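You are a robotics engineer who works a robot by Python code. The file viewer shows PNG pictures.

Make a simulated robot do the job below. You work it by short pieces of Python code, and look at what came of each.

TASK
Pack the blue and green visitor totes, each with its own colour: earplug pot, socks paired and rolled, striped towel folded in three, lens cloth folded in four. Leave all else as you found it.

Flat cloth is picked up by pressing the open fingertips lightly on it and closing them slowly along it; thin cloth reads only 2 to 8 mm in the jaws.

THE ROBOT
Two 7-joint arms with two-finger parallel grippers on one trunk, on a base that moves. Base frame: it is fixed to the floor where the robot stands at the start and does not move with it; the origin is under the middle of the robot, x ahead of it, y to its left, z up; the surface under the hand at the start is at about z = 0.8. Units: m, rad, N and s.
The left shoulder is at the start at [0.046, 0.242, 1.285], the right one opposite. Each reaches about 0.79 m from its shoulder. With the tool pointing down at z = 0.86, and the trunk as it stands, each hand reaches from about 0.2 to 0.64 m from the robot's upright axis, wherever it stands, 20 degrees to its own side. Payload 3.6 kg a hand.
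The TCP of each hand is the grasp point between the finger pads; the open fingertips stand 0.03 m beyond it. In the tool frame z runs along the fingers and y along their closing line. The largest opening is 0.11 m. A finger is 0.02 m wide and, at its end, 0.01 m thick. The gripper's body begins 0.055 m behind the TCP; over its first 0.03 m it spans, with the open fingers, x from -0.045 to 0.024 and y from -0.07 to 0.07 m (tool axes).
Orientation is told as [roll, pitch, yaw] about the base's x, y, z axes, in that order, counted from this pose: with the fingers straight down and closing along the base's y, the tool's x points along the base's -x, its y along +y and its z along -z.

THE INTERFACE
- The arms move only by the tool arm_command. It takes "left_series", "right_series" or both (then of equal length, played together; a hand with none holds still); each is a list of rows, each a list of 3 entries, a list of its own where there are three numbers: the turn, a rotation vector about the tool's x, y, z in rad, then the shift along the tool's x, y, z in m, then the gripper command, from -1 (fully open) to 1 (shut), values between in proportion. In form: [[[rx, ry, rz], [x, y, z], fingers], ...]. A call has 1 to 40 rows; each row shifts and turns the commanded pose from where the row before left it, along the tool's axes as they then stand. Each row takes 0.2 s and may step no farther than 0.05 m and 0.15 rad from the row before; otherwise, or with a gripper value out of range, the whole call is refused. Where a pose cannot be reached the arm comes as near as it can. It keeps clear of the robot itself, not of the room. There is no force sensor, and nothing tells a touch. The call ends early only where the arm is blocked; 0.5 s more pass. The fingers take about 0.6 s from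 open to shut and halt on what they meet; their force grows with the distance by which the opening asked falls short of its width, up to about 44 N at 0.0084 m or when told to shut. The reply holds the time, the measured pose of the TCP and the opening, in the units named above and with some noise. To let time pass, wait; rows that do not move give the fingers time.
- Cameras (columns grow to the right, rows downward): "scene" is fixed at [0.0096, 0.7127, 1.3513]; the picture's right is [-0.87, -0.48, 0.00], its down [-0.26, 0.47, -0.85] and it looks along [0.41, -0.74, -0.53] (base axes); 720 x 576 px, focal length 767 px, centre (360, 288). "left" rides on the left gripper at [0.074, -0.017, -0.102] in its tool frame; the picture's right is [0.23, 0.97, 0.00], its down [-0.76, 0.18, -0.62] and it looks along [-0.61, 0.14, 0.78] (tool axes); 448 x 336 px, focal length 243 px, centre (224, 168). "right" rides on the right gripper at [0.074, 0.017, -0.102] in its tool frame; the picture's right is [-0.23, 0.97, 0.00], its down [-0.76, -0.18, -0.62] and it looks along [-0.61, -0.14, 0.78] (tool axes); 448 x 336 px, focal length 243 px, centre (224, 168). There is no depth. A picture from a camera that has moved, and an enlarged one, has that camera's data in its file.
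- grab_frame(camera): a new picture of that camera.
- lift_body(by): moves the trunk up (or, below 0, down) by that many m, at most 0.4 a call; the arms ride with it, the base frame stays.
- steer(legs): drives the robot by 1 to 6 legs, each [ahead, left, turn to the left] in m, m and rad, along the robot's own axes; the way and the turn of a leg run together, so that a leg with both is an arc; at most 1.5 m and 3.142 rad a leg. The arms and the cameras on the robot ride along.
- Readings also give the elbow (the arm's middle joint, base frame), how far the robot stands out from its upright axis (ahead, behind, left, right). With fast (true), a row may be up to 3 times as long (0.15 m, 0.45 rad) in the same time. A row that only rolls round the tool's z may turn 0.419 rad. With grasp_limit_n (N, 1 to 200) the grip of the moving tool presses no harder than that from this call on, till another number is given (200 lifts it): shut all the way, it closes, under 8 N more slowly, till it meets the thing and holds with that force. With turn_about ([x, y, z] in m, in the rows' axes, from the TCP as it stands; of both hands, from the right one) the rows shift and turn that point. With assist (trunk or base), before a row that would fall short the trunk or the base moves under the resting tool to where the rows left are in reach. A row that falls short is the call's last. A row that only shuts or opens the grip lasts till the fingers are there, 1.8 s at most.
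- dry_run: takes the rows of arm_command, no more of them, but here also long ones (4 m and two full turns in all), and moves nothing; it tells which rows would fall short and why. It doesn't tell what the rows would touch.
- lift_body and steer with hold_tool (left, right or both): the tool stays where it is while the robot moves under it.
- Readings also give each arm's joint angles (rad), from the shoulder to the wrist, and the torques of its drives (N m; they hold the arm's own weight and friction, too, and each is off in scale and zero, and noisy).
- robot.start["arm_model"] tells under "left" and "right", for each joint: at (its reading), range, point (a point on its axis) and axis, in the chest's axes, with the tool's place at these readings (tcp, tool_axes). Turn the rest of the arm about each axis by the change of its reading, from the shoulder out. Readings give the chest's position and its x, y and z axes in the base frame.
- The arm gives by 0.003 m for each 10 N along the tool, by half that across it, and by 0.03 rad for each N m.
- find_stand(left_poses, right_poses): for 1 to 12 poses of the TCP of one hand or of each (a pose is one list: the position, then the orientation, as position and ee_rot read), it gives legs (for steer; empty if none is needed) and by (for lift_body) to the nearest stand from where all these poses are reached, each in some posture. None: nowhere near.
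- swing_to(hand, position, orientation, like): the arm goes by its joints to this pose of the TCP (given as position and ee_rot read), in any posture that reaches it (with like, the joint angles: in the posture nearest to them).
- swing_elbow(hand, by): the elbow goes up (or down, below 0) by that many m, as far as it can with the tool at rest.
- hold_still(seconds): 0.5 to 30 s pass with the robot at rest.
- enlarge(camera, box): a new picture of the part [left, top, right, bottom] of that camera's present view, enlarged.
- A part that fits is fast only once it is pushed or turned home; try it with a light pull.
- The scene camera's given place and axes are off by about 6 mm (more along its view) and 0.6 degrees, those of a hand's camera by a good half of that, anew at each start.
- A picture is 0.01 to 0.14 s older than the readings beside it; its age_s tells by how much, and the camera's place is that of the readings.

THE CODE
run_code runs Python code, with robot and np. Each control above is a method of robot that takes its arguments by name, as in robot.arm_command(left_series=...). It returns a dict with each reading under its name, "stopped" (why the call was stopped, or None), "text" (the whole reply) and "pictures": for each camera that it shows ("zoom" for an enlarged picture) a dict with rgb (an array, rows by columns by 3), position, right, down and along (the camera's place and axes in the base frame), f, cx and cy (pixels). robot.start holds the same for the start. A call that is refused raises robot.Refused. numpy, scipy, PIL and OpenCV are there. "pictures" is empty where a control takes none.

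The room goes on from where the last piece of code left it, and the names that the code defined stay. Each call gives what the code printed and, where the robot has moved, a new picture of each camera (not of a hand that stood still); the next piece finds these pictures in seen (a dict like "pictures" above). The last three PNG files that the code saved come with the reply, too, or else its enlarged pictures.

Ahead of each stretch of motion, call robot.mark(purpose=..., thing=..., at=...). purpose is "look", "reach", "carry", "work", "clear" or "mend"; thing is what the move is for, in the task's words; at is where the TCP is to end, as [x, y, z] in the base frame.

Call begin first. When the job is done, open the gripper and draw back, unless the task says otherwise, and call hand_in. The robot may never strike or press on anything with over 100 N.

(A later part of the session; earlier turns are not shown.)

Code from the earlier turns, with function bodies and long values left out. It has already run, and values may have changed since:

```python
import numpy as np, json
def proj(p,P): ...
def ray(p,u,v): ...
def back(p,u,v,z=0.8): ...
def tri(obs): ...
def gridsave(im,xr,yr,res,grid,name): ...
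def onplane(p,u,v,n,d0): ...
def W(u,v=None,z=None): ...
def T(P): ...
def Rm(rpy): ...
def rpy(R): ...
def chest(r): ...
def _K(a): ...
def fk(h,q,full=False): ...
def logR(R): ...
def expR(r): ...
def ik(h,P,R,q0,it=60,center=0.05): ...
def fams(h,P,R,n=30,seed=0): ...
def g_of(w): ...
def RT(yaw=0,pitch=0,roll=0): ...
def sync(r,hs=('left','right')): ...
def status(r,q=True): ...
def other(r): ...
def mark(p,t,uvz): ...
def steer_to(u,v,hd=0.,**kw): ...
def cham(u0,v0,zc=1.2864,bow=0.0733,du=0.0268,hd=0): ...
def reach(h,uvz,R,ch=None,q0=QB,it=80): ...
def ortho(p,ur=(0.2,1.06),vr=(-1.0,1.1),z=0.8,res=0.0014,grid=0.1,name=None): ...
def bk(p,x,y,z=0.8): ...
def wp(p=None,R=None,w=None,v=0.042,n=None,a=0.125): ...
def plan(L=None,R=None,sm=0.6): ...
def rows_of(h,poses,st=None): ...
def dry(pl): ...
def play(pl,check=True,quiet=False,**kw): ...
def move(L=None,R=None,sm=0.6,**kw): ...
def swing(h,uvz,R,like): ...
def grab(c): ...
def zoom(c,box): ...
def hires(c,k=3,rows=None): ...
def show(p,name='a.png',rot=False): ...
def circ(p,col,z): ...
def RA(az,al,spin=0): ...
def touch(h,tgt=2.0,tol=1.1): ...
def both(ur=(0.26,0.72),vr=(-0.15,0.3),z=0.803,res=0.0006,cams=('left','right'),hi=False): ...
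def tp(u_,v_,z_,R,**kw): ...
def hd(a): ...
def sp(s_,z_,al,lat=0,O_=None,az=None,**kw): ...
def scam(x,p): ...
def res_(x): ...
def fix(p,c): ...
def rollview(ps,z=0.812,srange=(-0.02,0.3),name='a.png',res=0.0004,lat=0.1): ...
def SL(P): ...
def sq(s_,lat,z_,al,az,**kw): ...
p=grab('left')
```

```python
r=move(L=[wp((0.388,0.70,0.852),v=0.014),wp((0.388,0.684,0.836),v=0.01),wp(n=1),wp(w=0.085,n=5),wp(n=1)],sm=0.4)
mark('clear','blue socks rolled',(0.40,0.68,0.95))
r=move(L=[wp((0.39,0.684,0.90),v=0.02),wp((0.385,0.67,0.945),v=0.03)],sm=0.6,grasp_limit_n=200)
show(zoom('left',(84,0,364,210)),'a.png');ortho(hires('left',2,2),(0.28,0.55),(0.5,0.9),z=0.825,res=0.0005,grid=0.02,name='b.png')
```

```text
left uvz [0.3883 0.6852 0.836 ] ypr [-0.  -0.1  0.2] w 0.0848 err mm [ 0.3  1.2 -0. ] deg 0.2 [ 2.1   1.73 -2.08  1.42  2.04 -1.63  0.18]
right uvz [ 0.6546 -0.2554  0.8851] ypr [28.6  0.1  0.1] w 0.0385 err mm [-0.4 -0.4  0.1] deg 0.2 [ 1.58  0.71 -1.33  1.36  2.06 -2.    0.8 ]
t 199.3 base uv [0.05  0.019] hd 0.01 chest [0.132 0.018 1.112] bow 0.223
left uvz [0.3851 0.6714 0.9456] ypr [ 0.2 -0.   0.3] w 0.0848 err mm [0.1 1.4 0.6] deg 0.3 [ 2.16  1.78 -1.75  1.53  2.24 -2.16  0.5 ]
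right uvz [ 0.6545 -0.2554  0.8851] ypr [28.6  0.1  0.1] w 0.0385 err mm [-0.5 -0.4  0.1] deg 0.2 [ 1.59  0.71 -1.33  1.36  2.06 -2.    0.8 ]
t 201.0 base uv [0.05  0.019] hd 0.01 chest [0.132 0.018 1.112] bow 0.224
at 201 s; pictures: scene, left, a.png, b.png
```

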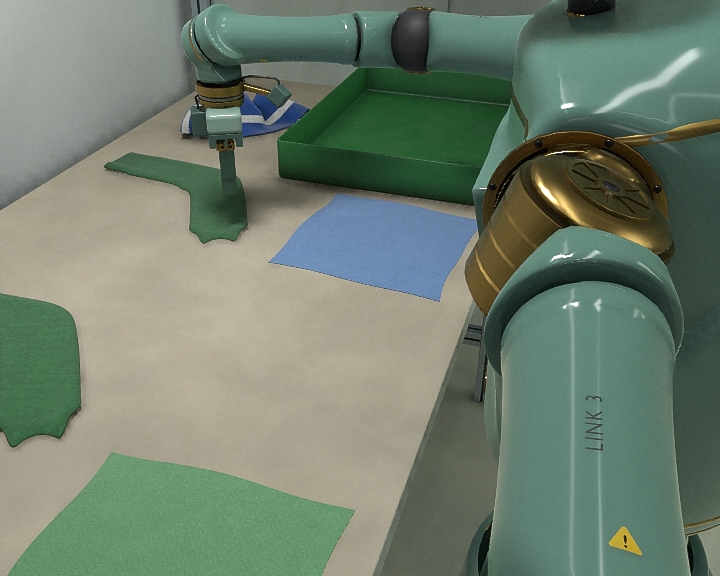

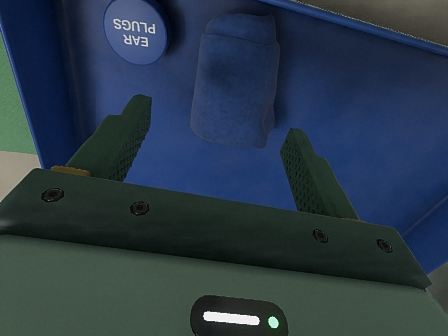

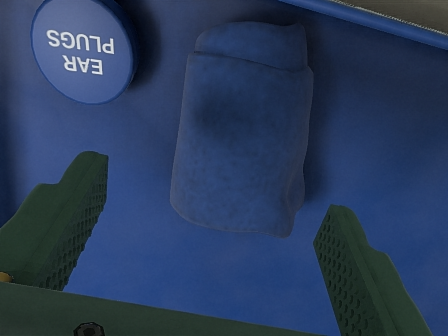

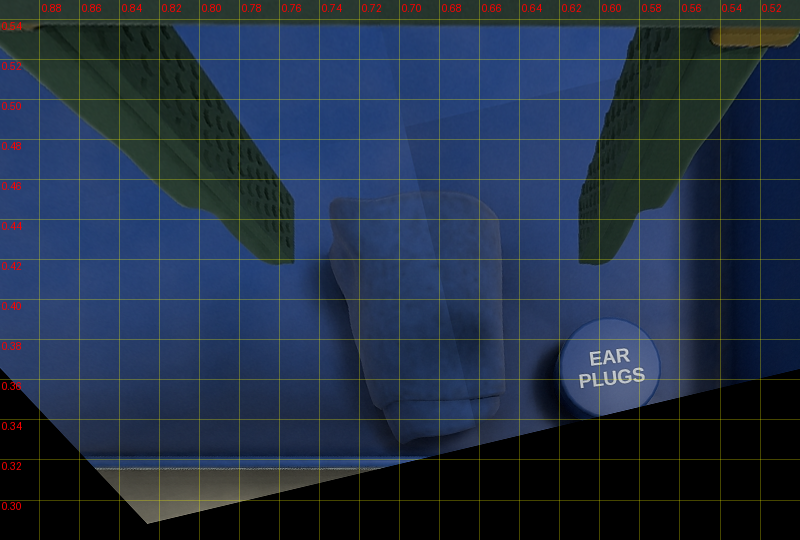

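```python
mark('reach','green sock',(0.668,-0.237,0.832))
r=move(L=[wp((0.47,0.58,0.95),RT(12),w=0.06),wp((0.56,0.44,0.94),RT(25),w=0.038),wp((0.58,0.40,0.93),RT(30))],
       R=[wp((0.665,-0.24,0.865),RT(28.5),w=0.038),wp((0.668,-0.237,0.843)),wp((0.668,-0.237,0.8302),v=0.007)],sm=0.6)
e=touch('right');show(grab('right'),'a.png')
if e>1.0: r=move(R=[wp(w=0.0,n=6)],sm=0,grasp_limit_n=25)
```

```text
left uvz [0.5799 0.4007 0.9303] ypr [29.8 -0.   0. ] w 0.0377 err mm [-0.1  0.7  0.3] deg 0.2 [ 2.05  1.08 -1.87  1.64  2.24 -1.79  1.61]
right uvz [ 0.6677 -0.2373  0.8318] ypr [28.7  0.1  0.1] w 0.0356 err mm [-0.3 -0.3  1.6] deg 0.3 [ 1.49  0.61 -1.32  1.25  1.92 -1.89  0.71]
t 203.5 base uv [0.05  0.019] hd 0.01 chest [0.132 0.018 1.112] bow 0.223
left uvz [0.5799 0.4008 0.9304] ypr [29.8 -0.   0. ] w 0.0377 err mm [-0.1  0.8  0.4] deg 0.2 [ 2.05  1.08 -1.87  1.64  2.24 -1.79  1.61]
right uvz [ 0.6677 -0.2366  0.8318] ypr [28.8  0.2 -0.3] w 0.0034 err mm [-0.3  0.4  1.6] deg 0.4 [ 1.49  0.62 -1.32  1.25  1.92 -1.89  0.72]
t 206.9 base uv [0.05  0.019] hd 0.01 chest [0.132 0.018 1.112] bow 0.223
at 207 s; pictures: scene, right, left, a.png
```

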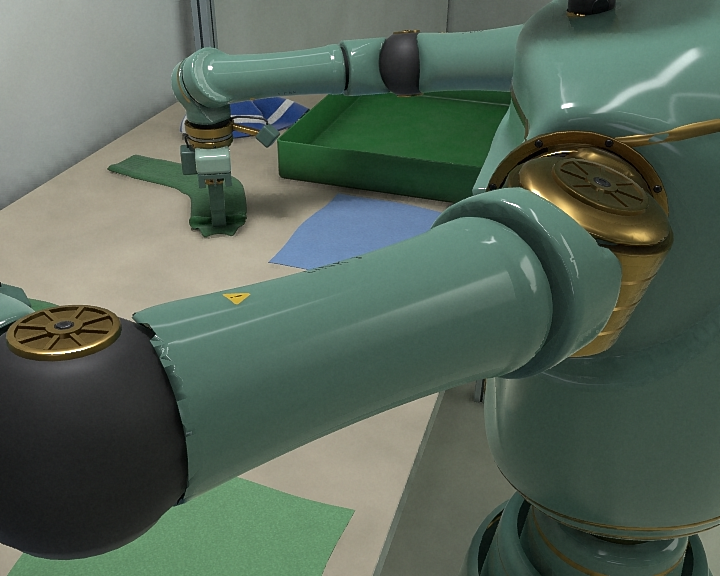

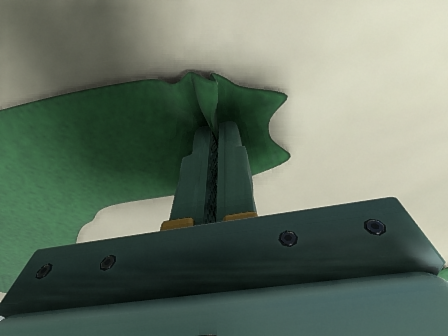

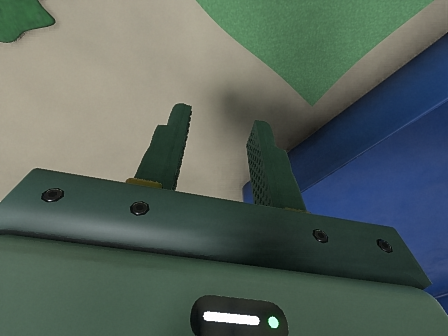

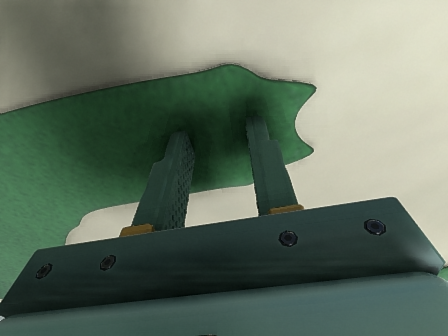

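```python
mark('carry','green sock',(0.41,0.12,0.836))
r=move(R=[wp((0.666,-0.228,0.843),v=0.012),wp((0.59,0.015,0.845),RT(10),v=0.03),wp((0.435,0.04,0.845),RT(30),v=0.03),wp((0.41,0.115,0.837),RT(21),v=0.02)],sm=0.9)
both(ur=(0.28,0.76),cams=('right','scene'))
```

```text
left uvz [0.5804 0.4008 0.9304] ypr [29.8 -0.   0. ] w 0.0377 err mm [0.4 0.8 0.4] deg 0.2 [ 2.04  1.08 -1.87  1.64  2.24 -1.79  1.61]
right uvz [0.41   0.1156 0.8372] ypr [21.   0.1  0. ] w 0.0034 err mm [-0.   0.6  0.2] deg 0.1 [ 1.6  -0.07 -1.66  1.74  1.95 -1.85  2.05]
t 211.6 base uv [0.05  0.019] hd 0.01 chest [0.132 0.018 1.113] bow 0.223
at 212 s; pictures: scene, right, a.png, b.png
```

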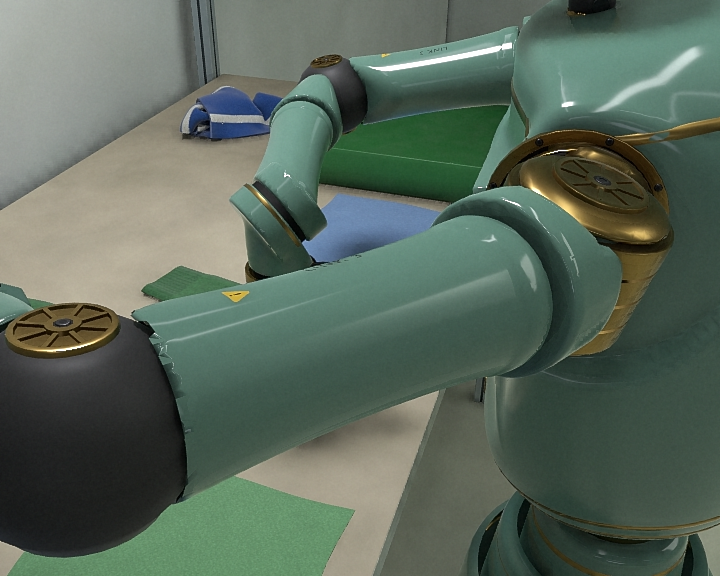

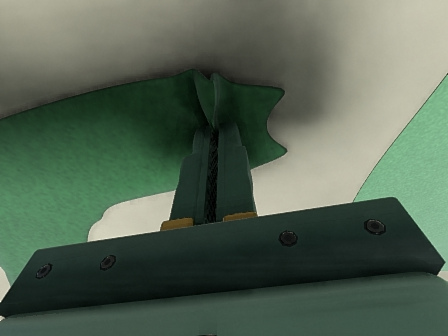

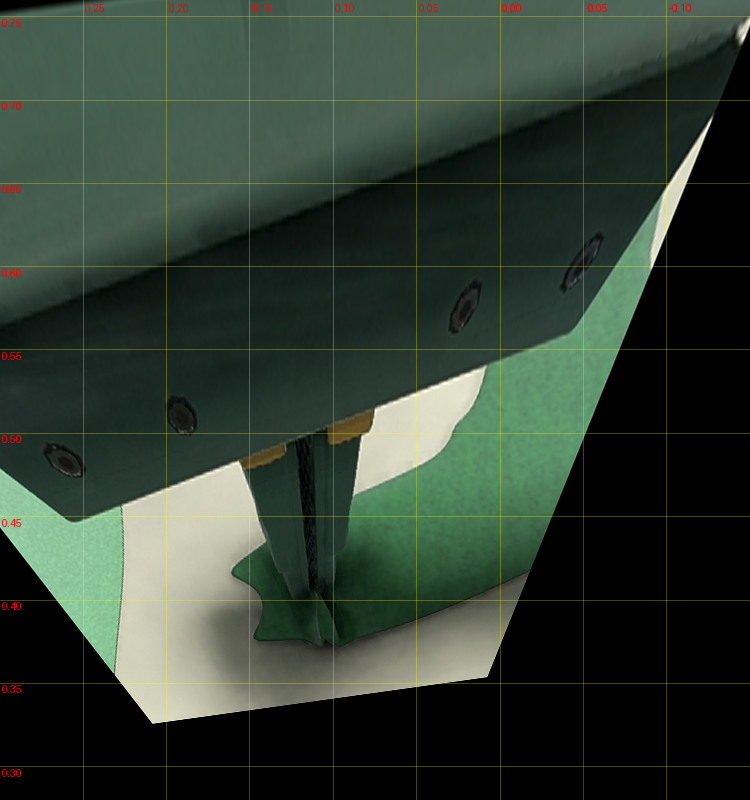

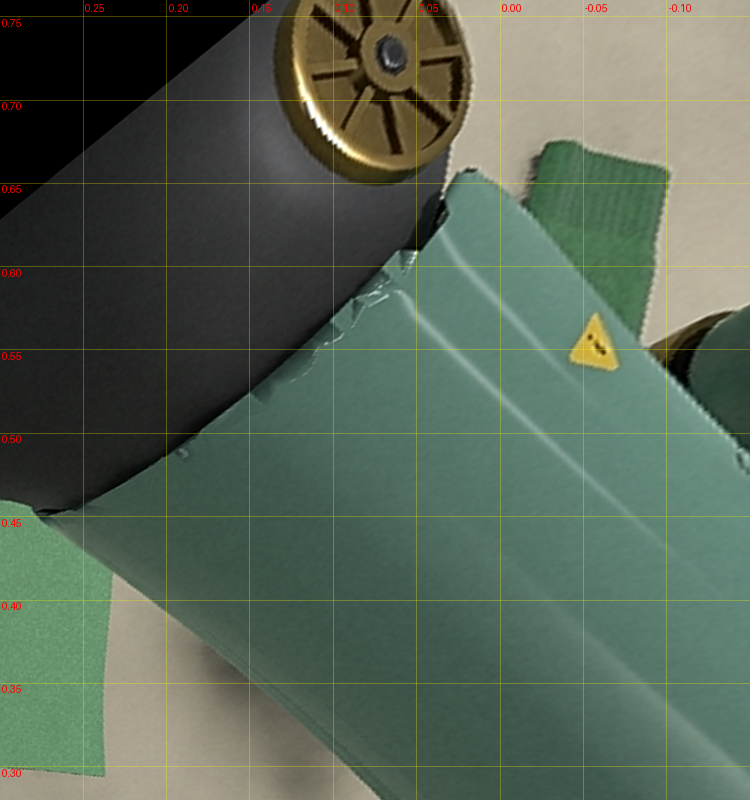

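```python
mark('clear','green sock',(0.50,-0.05,0.98))
a=np.array([0.41,0.115,0]);a2=a+0.016*hd(111)
r=move(R=[tp(a[0],a[1],0.8018,RT(21),v=0.008),tp(a2[0],a2[1],0.8018,RT(21),w=0.036,n=5),wp(n=1)],sm=0.3,grasp_limit_n=200)
mark('reach','second green sock',(0.66,0.203,0.832))
r=move(R=[tp(a2[0],a2[1],0.85,RT(21),v=0.03),wp((0.46,0.02,0.96),RT(50)),wp((0.52,-0.04,1.0),RT(85),w=0.038)],
       L=[None,wp((0.63,0.29,0.91),RT(37)),wp((0.648,0.195,0.88),RT(37))],sm=0.8)
H=hires('right',2,2);GB=H
ortho(H,(0.28,0.76),(-0.15,0.3),z=0.803,res=0.0006,grid=0.05,name='a.png')
p=grab('left');ortho(p,(0.56,0.80),(0.0,0.32),z=0.803,res=0.0004,grid=0.02,name='b.png')
```

```text
left uvz [0.5804 0.4008 0.9304] ypr [29.8 -0.   0. ] w 0.0377 err mm [0.4 0.8 0.4] deg 0.2 [ 2.04  1.08 -1.87  1.64  2.24 -1.79  1.61]
right uvz [0.4039 0.1294 0.8325] ypr [21.  -0.1 -0.1] w 0.0361 err mm [-0.4 -0.6  0.7] deg 0.2 [ 1.59 -0.12 -1.67  1.69  1.94 -1.84  2.05]
t 213.3 base uv [0.05  0.019] hd 0.01 chest [0.132 0.018 1.113] bow 0.222
left uvz [0.6487 0.1956 0.8807] ypr [37.1 -0.   0.2] w 0.0377 err mm [0.7 0.6 0.7] deg 0.2 [ 1.91  0.48 -1.89  1.35  2.21 -1.6   1.95]
right uvz [ 0.5196 -0.0403  1.0002] ypr [85.   0.3 -0.1] w 0.0372 err mm [-0.4 -0.3  0.2] deg 0.3 [ 1.74  0.37 -1.25  1.81  2.5  -2.39  0.86]
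t 216.6 base uv [0.05  0.019] hd 0.01 chest [0.132 0.018 1.113] bow 0.222
at 217 s; pictures: scene, right, left, a.png, b.png
```

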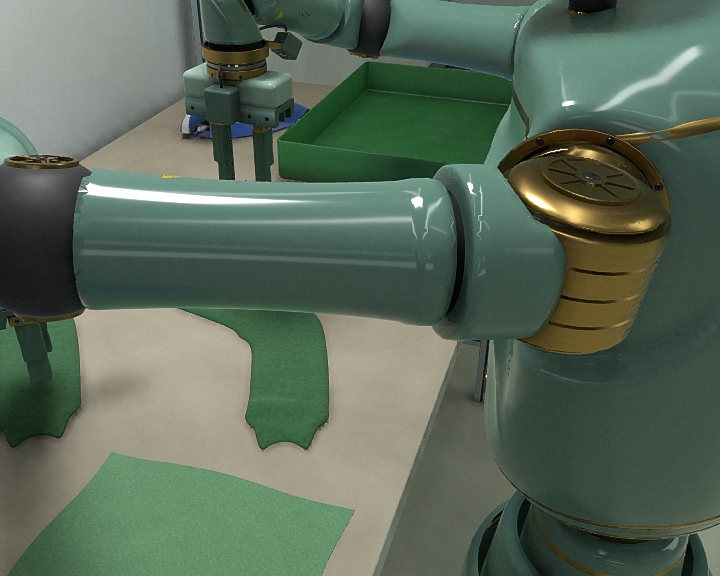

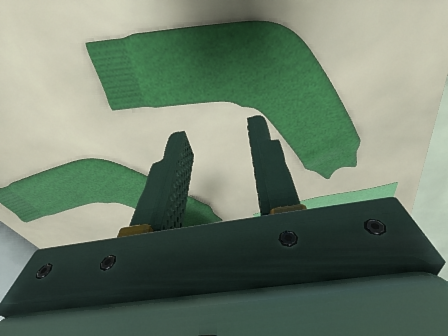

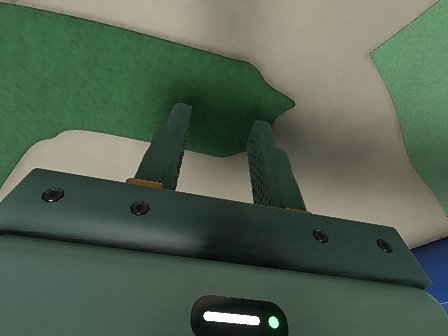

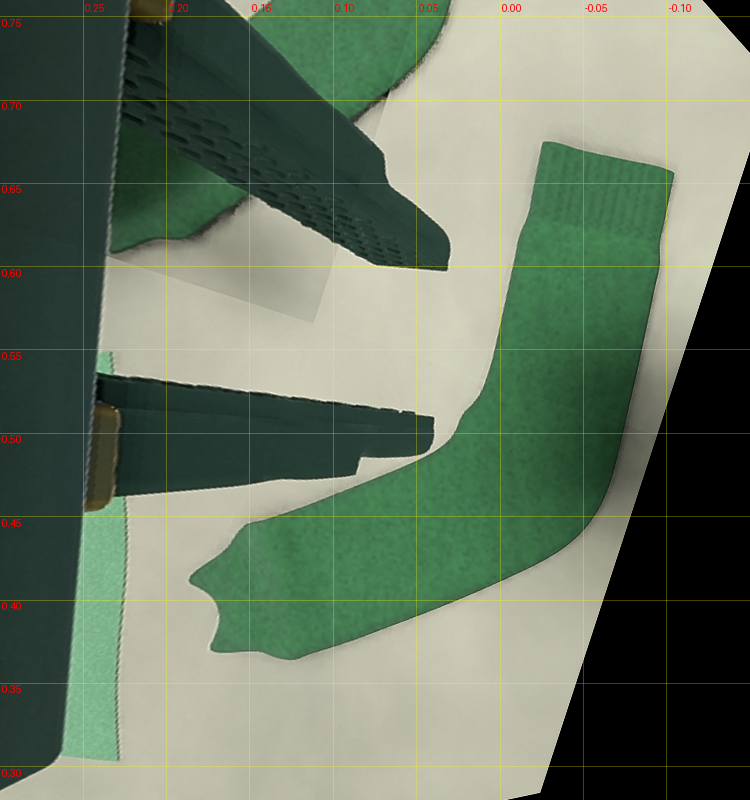

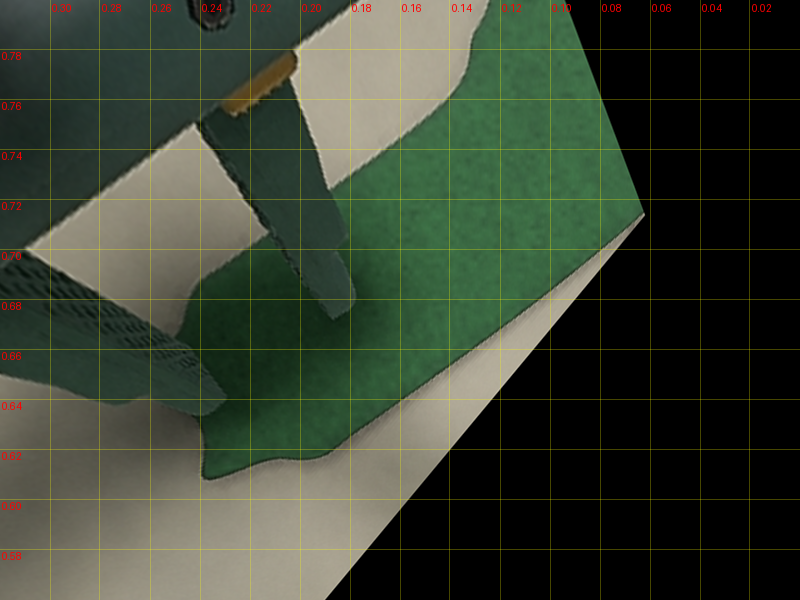

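```python
r=move(L=[wp((0.6544,0.211,0.85),w=0.036,v=0.025),wp((0.6544,0.211,0.8298),v=0.008)],sm=0.5)
e=touch('left');assert e>0.9
r=move(L=[wp(w=0.0,n=6)],sm=0,grasp_limit_n=25)
assert r['left_grip_width']>0.002
mark('carry','second green sock',(0.40,0.095,0.99))
r=move(L=[wp((0.655,0.20,0.86),v=0.02),wp((0.63,0.155,0.95),v=0.03),wp((0.53,0.115,0.99),RT(34),v=0.03),wp((0.41,0.10,0.99),RT(24),v=0.028)],
       R=[wp((0.53,-0.08,0.99)),wp((0.58,-0.15,0.97)),wp((0.61,-0.13,0.95)),wp((0.615,-0.01,0.91),RT(88),w=0.036)],sm=0.9)
both(ur=(0.35,0.76),vr=(-0.15,0.3))
```

```text
left uvz [0.6553 0.2114 0.8307] ypr [37.   0.2  0.1] w 0.0356 err mm [0.9 0.4 0.9] deg 0.2 [ 1.8   0.49 -1.89  1.29  2.11 -1.51  1.86]
right uvz [ 0.5195 -0.0404  1.0003] ypr [85.   0.3 -0.1] w 0.0372 err mm [-0.5 -0.4  0.3] deg 0.3 [ 1.74  0.37 -1.25  1.81  2.5  -2.38  0.86]
t 217.9 base uv [0.05  0.019] hd 0.01 chest [0.132 0.018 1.113] bow 0.222
left uvz [0.655  0.2117 0.8307] ypr [36.9 -0.   0.1] w 0.0031 err mm [0.6 0.7 0.9] deg 0.2 [ 1.8   0.49 -1.89  1.29  2.11 -1.52  1.86]
right uvz [ 0.5195 -0.0404  1.0002] ypr [84.9  0.3 -0.1] w 0.0372 err mm [-0.5 -0.4  0.2] deg 0.3 [ 1.74  0.37 -1.25  1.81  2.5  -2.38  0.86]
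t 220.3 base uv [0.05  0.019] hd 0.01 chest [0.132 0.018 1.113] bow 0.222
left uvz [0.4103 0.1003 0.9896] ypr [24.1 -0.  -0.1] w 0.0031 err mm [ 0.3  0.3 -0.4] deg 0.1 [ 2.31  0.49 -1.82  2.25  2.4  -1.55  2.52]
right uvz [ 0.6147 -0.0095  0.9098] ypr [88.1 -0.   0. ] w 0.0364 err mm [-0.3  0.5 -0.2] deg 0.1 [ 1.52  0.16 -1.17  1.33  2.06 -2.33  0.39]
t 224.0 base uv [0.05  0.019] hd 0.01 chest [0.132 0.018 1.112] bow 0.223
at 224 s; pictures: scene, right, left, a.png, b.png
```

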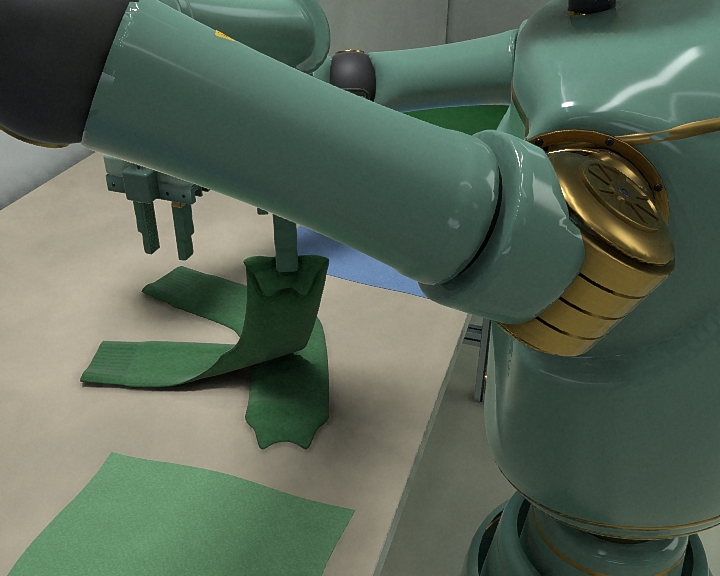

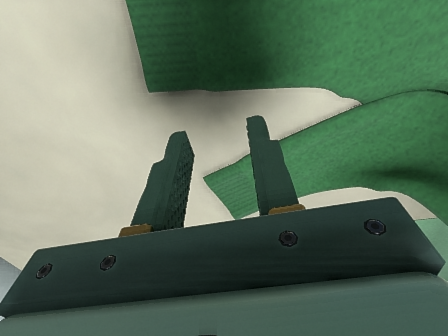

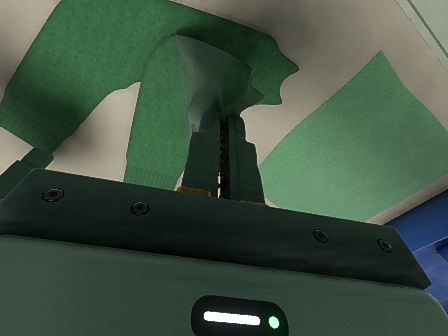

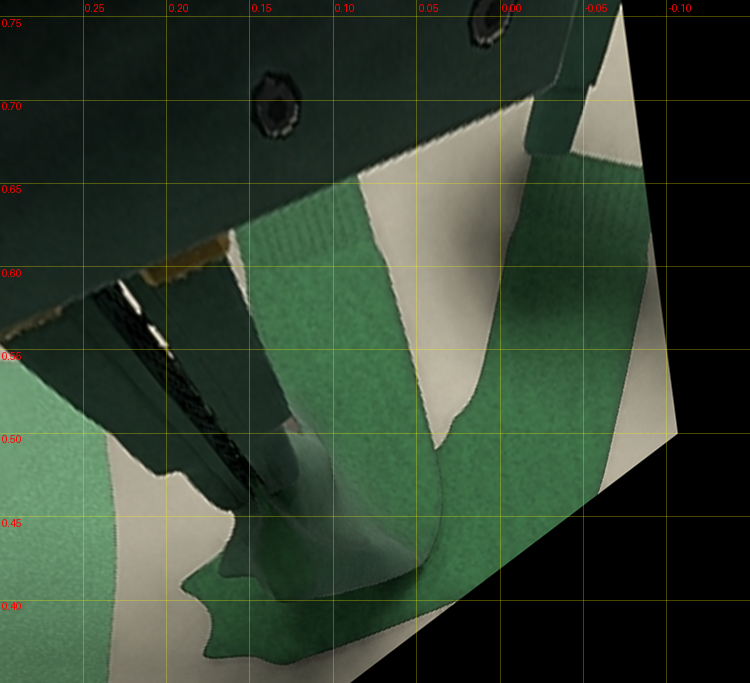

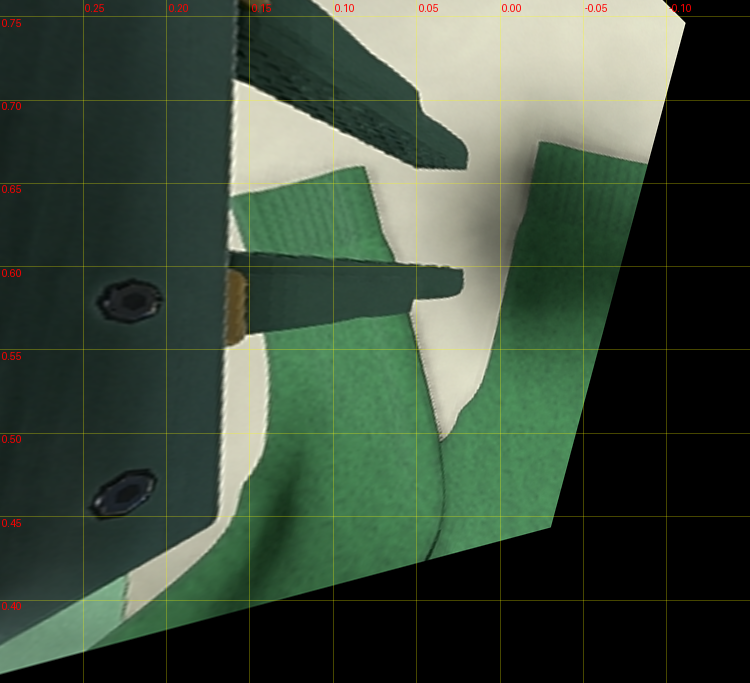

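```python
mark('reach','second green sock cuff',(0.616,0.113,0.832))
r=move(R=[wp((0.616,0.108,0.868),RT(104),v=0.035),wp((0.616,0.113,0.845),v=0.02),wp((0.616,0.113,0.8302),v=0.008)],sm=0.5)
e=touch('right');assert e>0.9
r=move(R=[wp(w=0.0,n=6)],sm=0,grasp_limit_n=25)
assert r['right_grip_width']>0.002
mark('carry','second green sock',(0.615,-0.054,0.84))
RR=RT(77.5);RL=RT(20.5)
r=move(L=[wp((0.405,0.10,0.985)),wp((0.395,0.075,0.985),RL),wp((0.39,0.065,0.955)),wp((0.39,0.067,0.905),v=0.02)],
       R=[wp((0.622,0.095,0.89),RT(100),v=0.022),wp((0.615,-0.06,0.985),RT(82),v=0.032),wp((0.593,-0.112,0.955),RR,v=0.03),wp((0.593,-0.110,0.905),v=0.02)],sm=0.8)
both(ur=(0.3,0.72),vr=(-0.2,0.25));show(zoom('scene',(130,220,390,428)),'c.png')
```

```text
left uvz [0.4094 0.1004 0.9905] ypr [24.1 -0.  -0.1] w 0.0031 err mm [-0.6  0.4  0.5] deg 0.1 [ 2.31  0.49 -1.82  2.25  2.4  -1.56  2.52]
right uvz [0.6155 0.1136 0.8324] ypr [104.2  -0.1  -0.2] w 0.0364 err mm [-0.5  0.6  2.2] deg 0.3 [ 1.43 -0.29 -1.15  0.76  1.63 -2.02 -0.19]
t 225.9 base uv [0.05  0.019] hd 0.01 chest [0.131 0.018 1.113] bow 0.222
left uvz [0.4097 0.1007 0.9903] ypr [24.1 -0.  -0.1] w 0.0031 err mm [-0.3  0.7  0.3] deg 0.1 [ 2.31  0.49 -1.82  2.25  2.4  -1.56  2.52]
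right uvz [0.616  0.1137 0.8323] ypr [104.1  -0.   -0.2] w 0.0039 err mm [-0.   0.7  2.1] deg 0.2 [ 1.43 -0.29 -1.15  0.76  1.62 -2.02 -0.19]
t 228.5 base uv [0.05  0.019] hd 0.01 chest [0.132 0.018 1.112] bow 0.222
left uvz [0.3896 0.0677 0.9051] ypr [20.5  0.3 -0.2] w 0.0031 err mm [-0.4  0.7  0.1] deg 0.3 [ 2.12  0.32 -1.91  2.27  2.07 -1.42  2.64]
right uvz [ 0.5922 -0.1104  0.9056] ypr [77.8  0.2 -0.1] w 0.0039 err mm [-0.8 -0.4  0.6] deg 0.4 [ 1.46  0.48 -1.14  1.63  2.15 -2.34  0.57]
t 232.0 base uv [0.05  0.019] hd 0.01 chest [0.132 0.018 1.112] bow 0.222
at 232 s; pictures: scene, right, left, a.png, b.png, c.png
```

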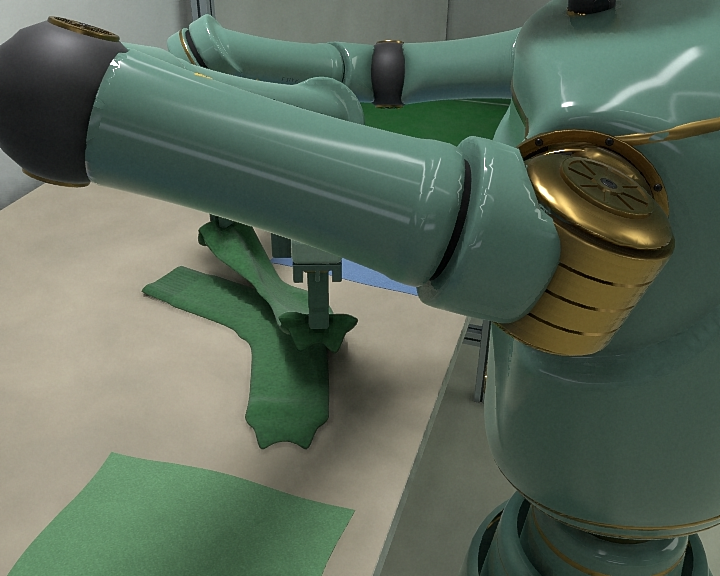

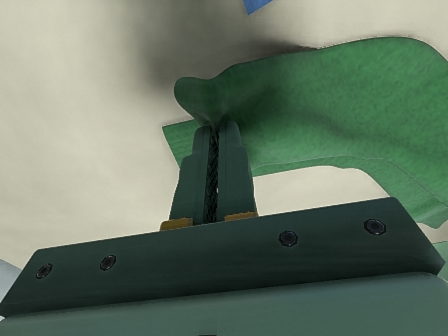

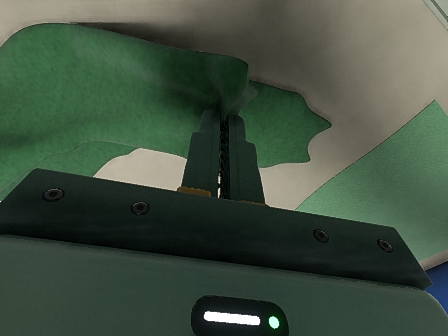

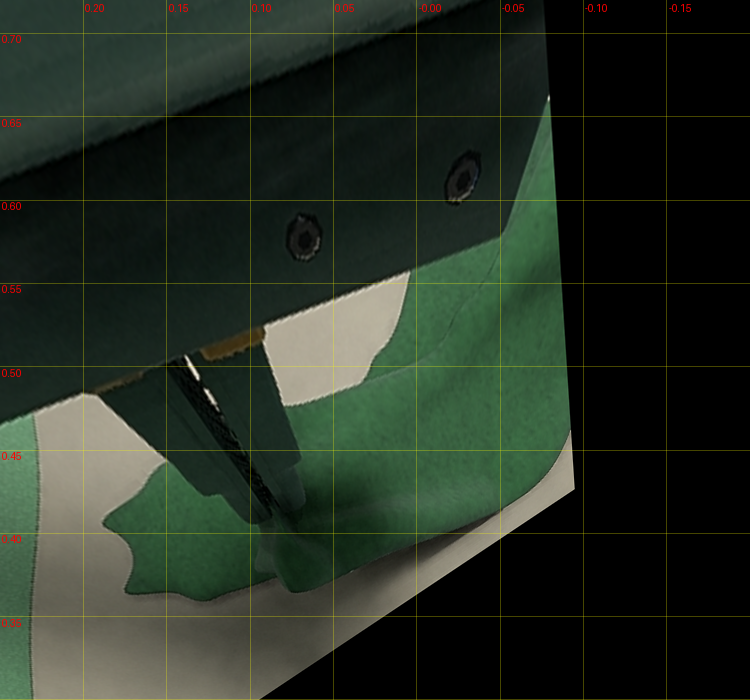

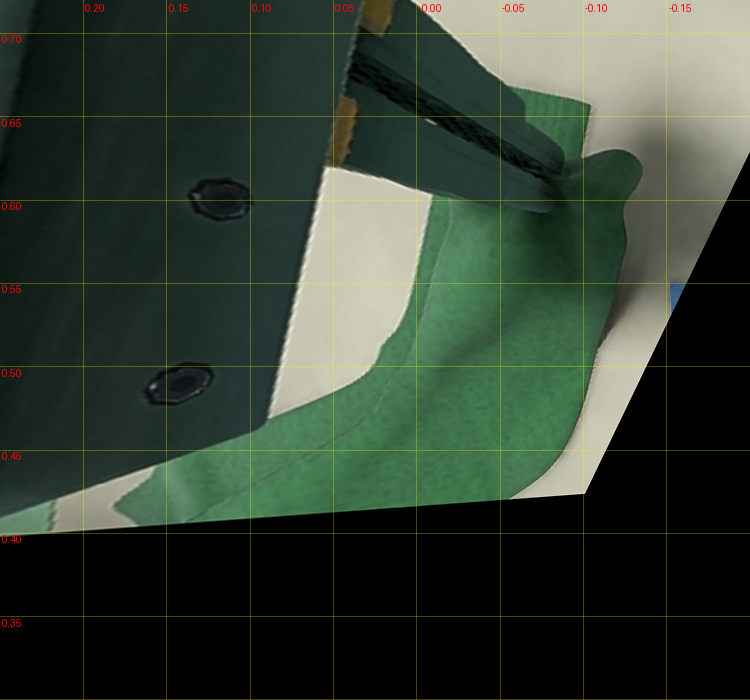

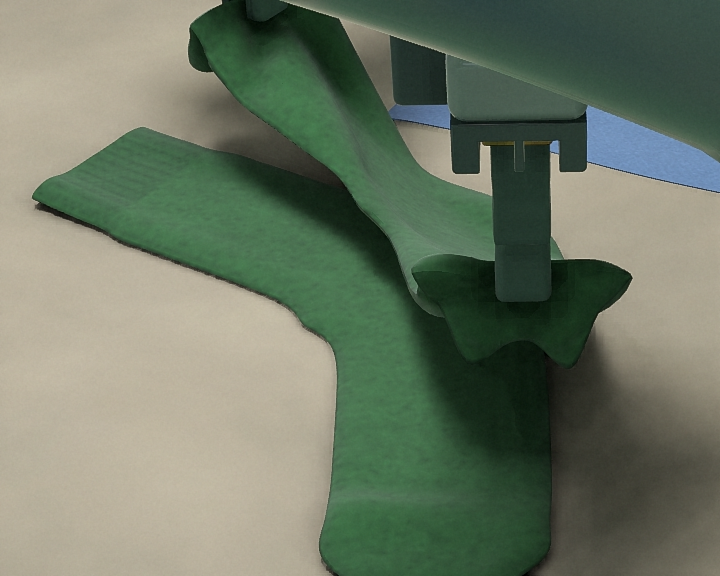

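```python
RL=RA(110.5,28,20.5)
r=move(L=[tp(0.400,0.098,0.845,RA(110.5,20,20.5),v=0.013),tp(0.407,0.122,0.828,RL,v=0.012),tp(0.4094,0.1235,0.812,RL,v=0.008)],
       R=[tp(0.604,-0.083,0.845,RR,v=0.013),tp(0.612,-0.061,0.828,RR,v=0.012),tp(0.6147,-0.054,0.809,RR,v=0.008)],sm=0.6)
both(ur=(0.3,0.72),vr=(-0.2,0.25));show(zoom('scene',(120,240,380,458)),'c.png')
```

```text
left uvz [0.4147 0.1109 0.8387] ypr [20.4  0.2 27.9] w 0.0031 err mm [0.3 0.6 0.2] deg 0.3 [ 2.05  0.09 -2.17  1.94  2.38 -1.66  2.51]
right uvz [ 0.6148 -0.0543  0.8397] ypr [77.4  0.2 -0.1] w 0.0039 err mm [ 0.1 -0.3  0.7] deg 0.3 [ 1.33  0.26 -1.11  1.4   1.86 -2.24  0.43]
t 234.5 base uv [0.05  0.019] hd 0.01 chest [0.132 0.018 1.112] bow 0.223
at 234 s; pictures: scene, right, left, a.png, b.png, c.png
```

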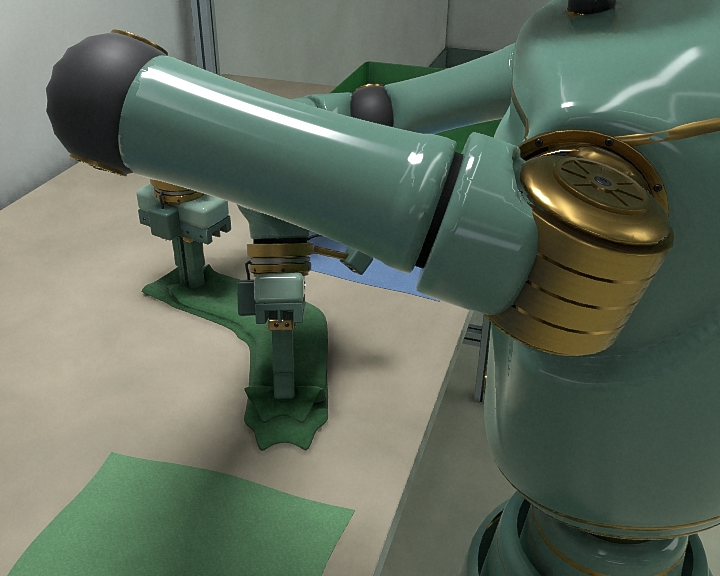

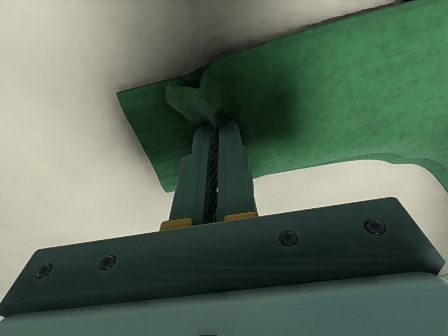

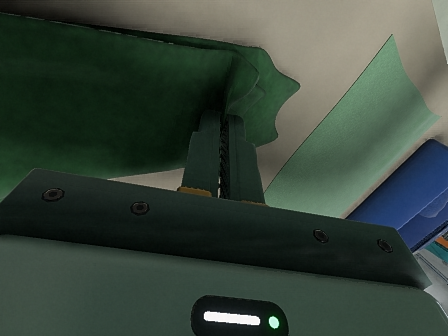

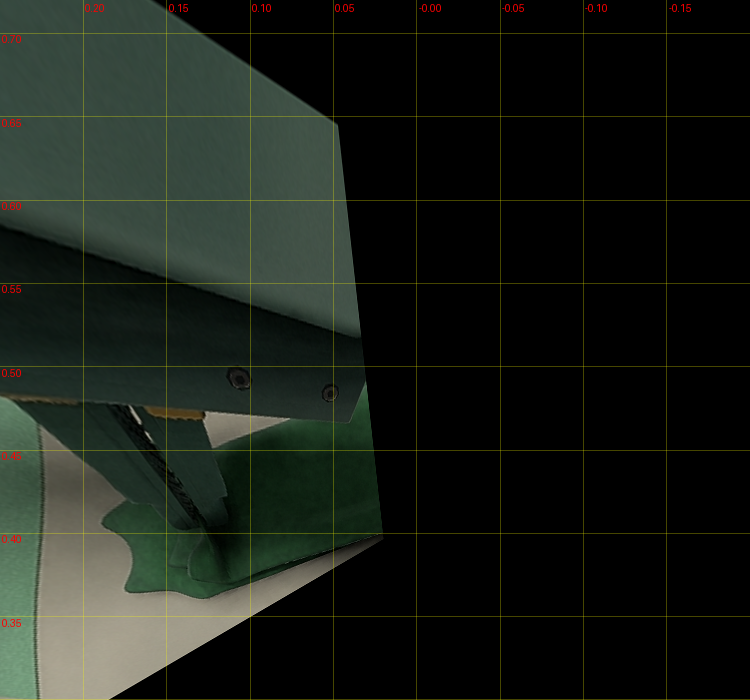

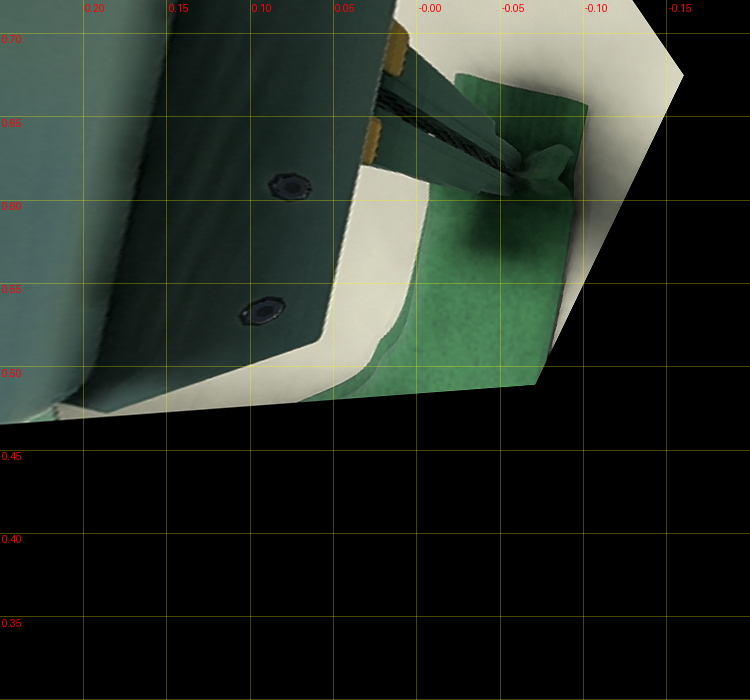

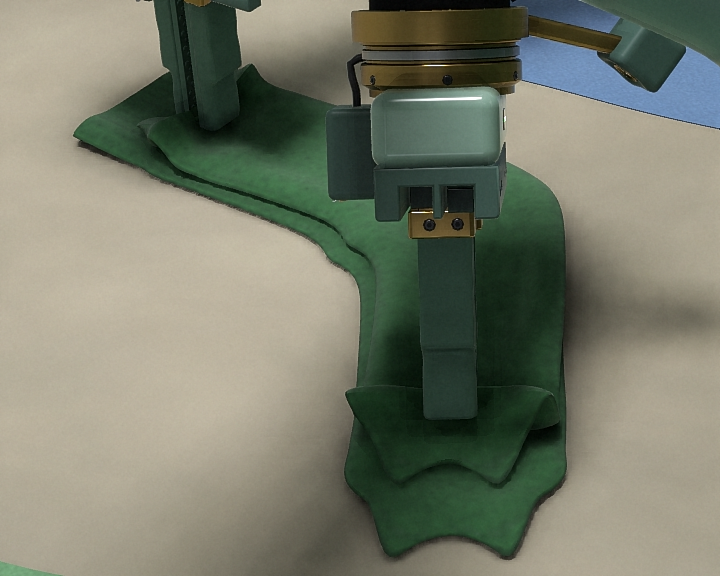

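```python
mark('clear','green socks',(0.42,0.11,0.93))
a=np.array([0.4094,0.1235,0]);b=np.array([0.6147,-0.054,0])
a2=a+0.016*hd(110.5);b2=b+0.016*hd(-12.5)
r=move(L=[tp(a[0],a[1],0.807,RT(20.5),a=0.11),tp(a[0],a[1],0.8045,RT(20.5),n=1),tp(a2[0],a2[1],0.8045,RT(20.5),w=0.036,n=5),wp(n=1)],
       R=[None,tp(b[0],b[1],0.8055,RR,n=1),tp(b2[0],b2[1],0.8055,RR,w=0.036,n=5),wp(n=1)],sm=0.3,grasp_limit_n=200)
r=move(L=[tp(a2[0],a2[1],0.85,RT(20.5),v=0.03),wp((0.45,0.36,0.96),RT(15,8)),wp((0.52,0.60,0.99),RT(20,25))],
       R=[tp(b2[0],b2[1],0.85,RR,v=0.03),wp((0.56,-0.02,0.93),RT(55)),wp((0.42,0.11,0.93),RT(20.5),w=0.04)],sm=0.8)
O=np.array([0.393,0.169,0]);AZ=-69.5
rollview([hires('right',2,2),zoom('scene',(130,250,390,470))],z=0.805,srange=(-0.04,0.30),lat=0.1)
show(zoom('scene',(120,240,380,458)),'b.png')
```

```text
left uvz [0.4044 0.1399 0.8346] ypr [20.3 -0.  -0.2] w 0.0361 err mm [0.7 1.4 0.1] deg 0.3 [ 1.96  0.56 -2.07  2.33  1.78 -1.38  2.51]
right uvz [ 0.6307 -0.058   0.836 ] ypr [77.7  0.1  0.3] w 0.0364 err mm [ 0.3 -0.5  0.5] deg 0.4 [ 1.34  0.23 -1.09  1.3   1.82 -2.22  0.34]
t 237.2 base uv [0.05  0.019] hd 0.01 chest [0.132 0.018 1.112] bow 0.223
left uvz [0.52   0.6014 0.9909] ypr [19.9 25.1 -0.2] w 0.0361 err mm [0.  1.4 0.9] deg 0.3 [ 2.36  1.63 -1.93  1.73  1.88 -1.65  0.94]
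right uvz [0.4194 0.1108 0.9302] ypr [20.4  0.2 -0.2] w 0.0395 err mm [-0.6  0.8  0.2] deg 0.3 [ 1.8  -0.06 -1.54  1.76  2.22 -1.95  2.1 ]
t 241.0 base uv [0.05  0.019] hd 0.01 chest [0.132 0.018 1.113] bow 0.222
at 241 s; pictures: scene, right, left, a.png, b.png
```

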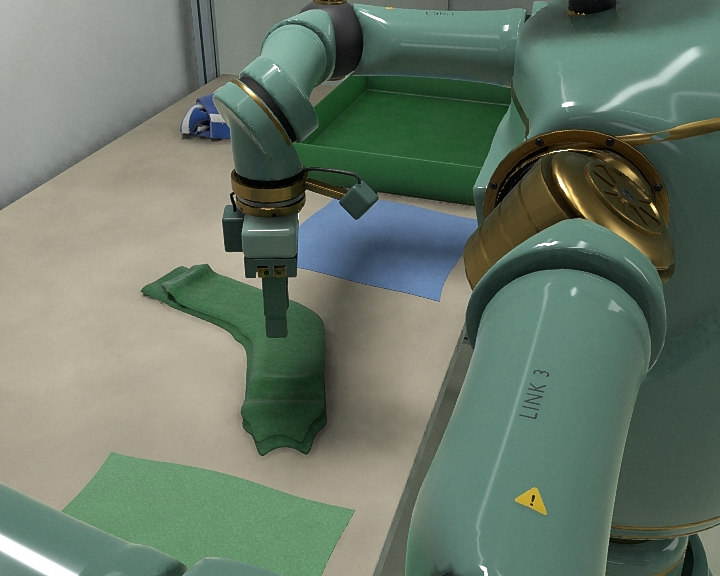

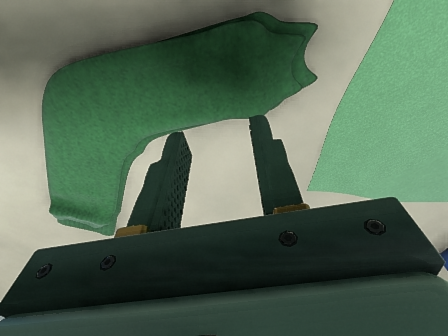

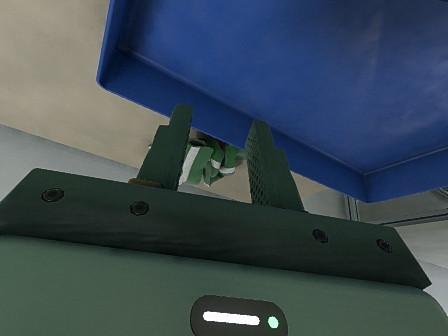

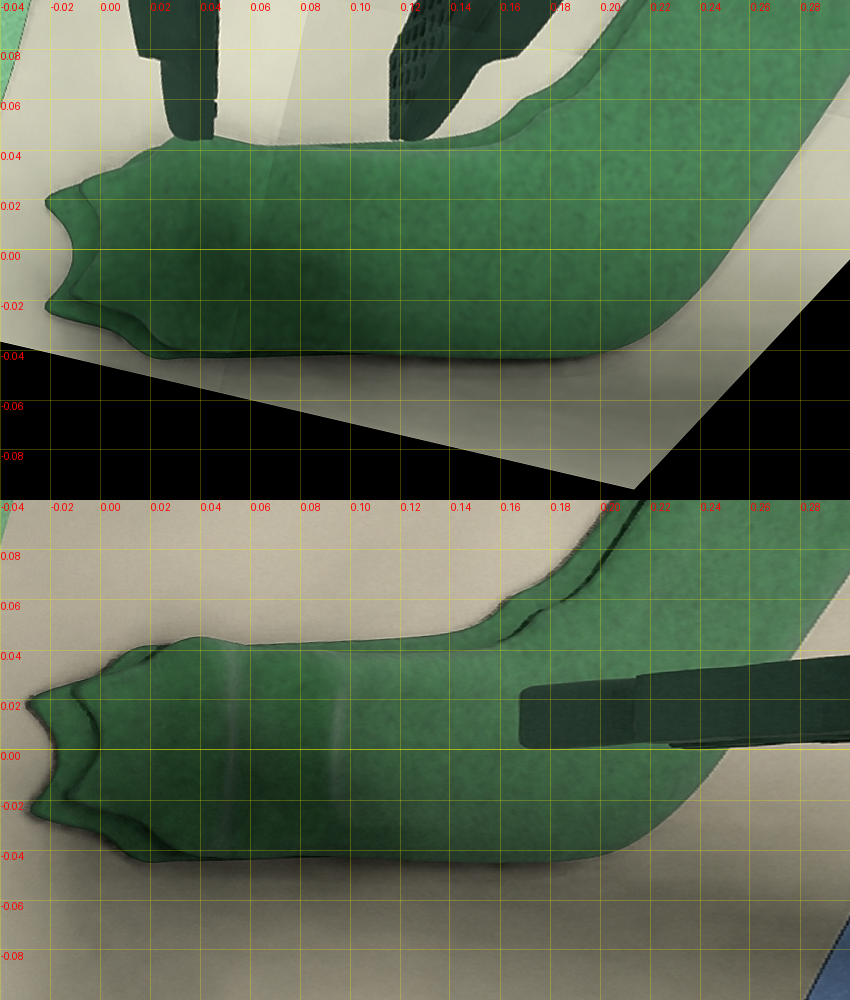

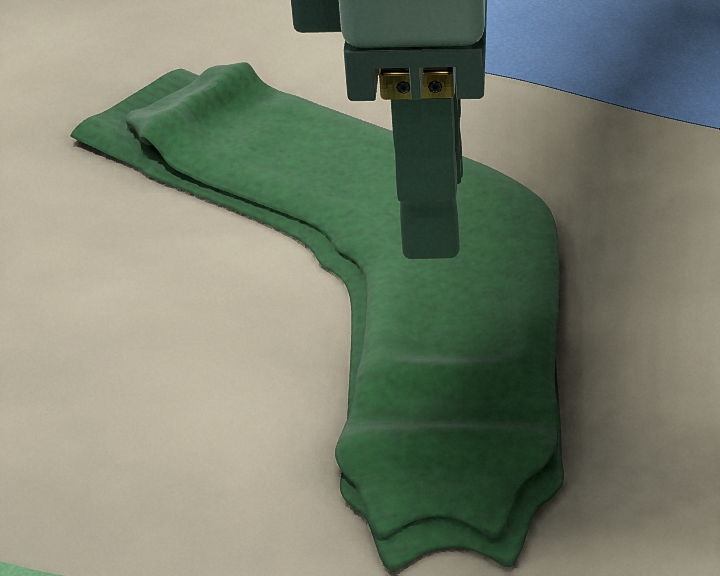

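```python
mark('reach','green socks',(0.394,0.165,0.832))
la=-0.001
r=move(R=[sp(0.008,0.85,8,la,w=0.045,v=0.03),sp(0.008,0.815,8,la,v=0.02),sp(0.008,0.8015,8,la,v=0.007)],sm=0.6)
show(zoom('right',(124,40,364,220)),'a.png')
mark('work','green socks rolled',(0.44,0.05,0.845))
r=move(R=[sp(0.027,0.803,10,la,w=0.004,n=6),wp(w=0.0,n=1)],sm=0,grasp_limit_n=25)
r=move(R=[sp(0.036,0.825,0,la,v=0.012,a=0.1),sp(0.056,0.838,-18,la,v=0.012,a=0.1)],sm=0.5)
show(zoom('right',(104,20,364,215)),'b.png');show(zoom('scene',(220,350,350,454)),'c.png')
```

```text
left uvz [0.5201 0.6016 0.9902] ypr [19.9 25.1 -0.1] w 0.0361 err mm [0.1 1.6 0.2] deg 0.2 [ 2.36  1.63 -1.93  1.73  1.88 -1.65  0.94]
right uvz [0.3933 0.1658 0.8331] ypr [20.4 -0.  -7.9] w 0.0455 err mm [-0.1  0.7  1.9] deg 0.1 [ 1.64 -0.33 -1.73  1.48  2.05 -1.94  2.12]
t 243.1 base uv [0.05  0.019] hd 0.01 chest [0.132 0.018 1.113] bow 0.222
left uvz [0.5202 0.6016 0.9902] ypr [19.9 25.1 -0.1] w 0.0361 err mm [0.2 1.6 0.2] deg 0.2 [ 2.36  1.63 -1.93  1.73  1.88 -1.65  0.94]
right uvz [0.4001 0.1489 0.8331] ypr [ 20.4  -0.2 -10. ] w 0.0044 err mm [0.4 0.6 0.6] deg 0.2 [ 1.66 -0.3  -1.75  1.52  2.08 -1.96  2.13]
t 245.1 base uv [0.05  0.019] hd 0.01 chest [0.132 0.018 1.113] bow 0.222
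left uvz [0.5203 0.6017 0.9903] ypr [19.9 25.1 -0.2] w 0.0361 err mm [0.3 1.7 0.3] deg 0.3 [ 2.36  1.63 -1.93  1.73  1.88 -1.65  0.94]
right uvz [0.4154 0.1077 0.8675] ypr [20.4  0.1 17.9] w 0.0044 err mm [0.4 0.2 1. ] deg 0.2 [ 1.46  0.13 -1.46  1.89  1.86 -1.72  1.89]
t 247.0 base uv [0.05  0.019] hd 0.01 chest [0.132 0.018 1.112] bow 0.223
at 247 s; pictures: scene, right, a.png, b.png, c.png
```

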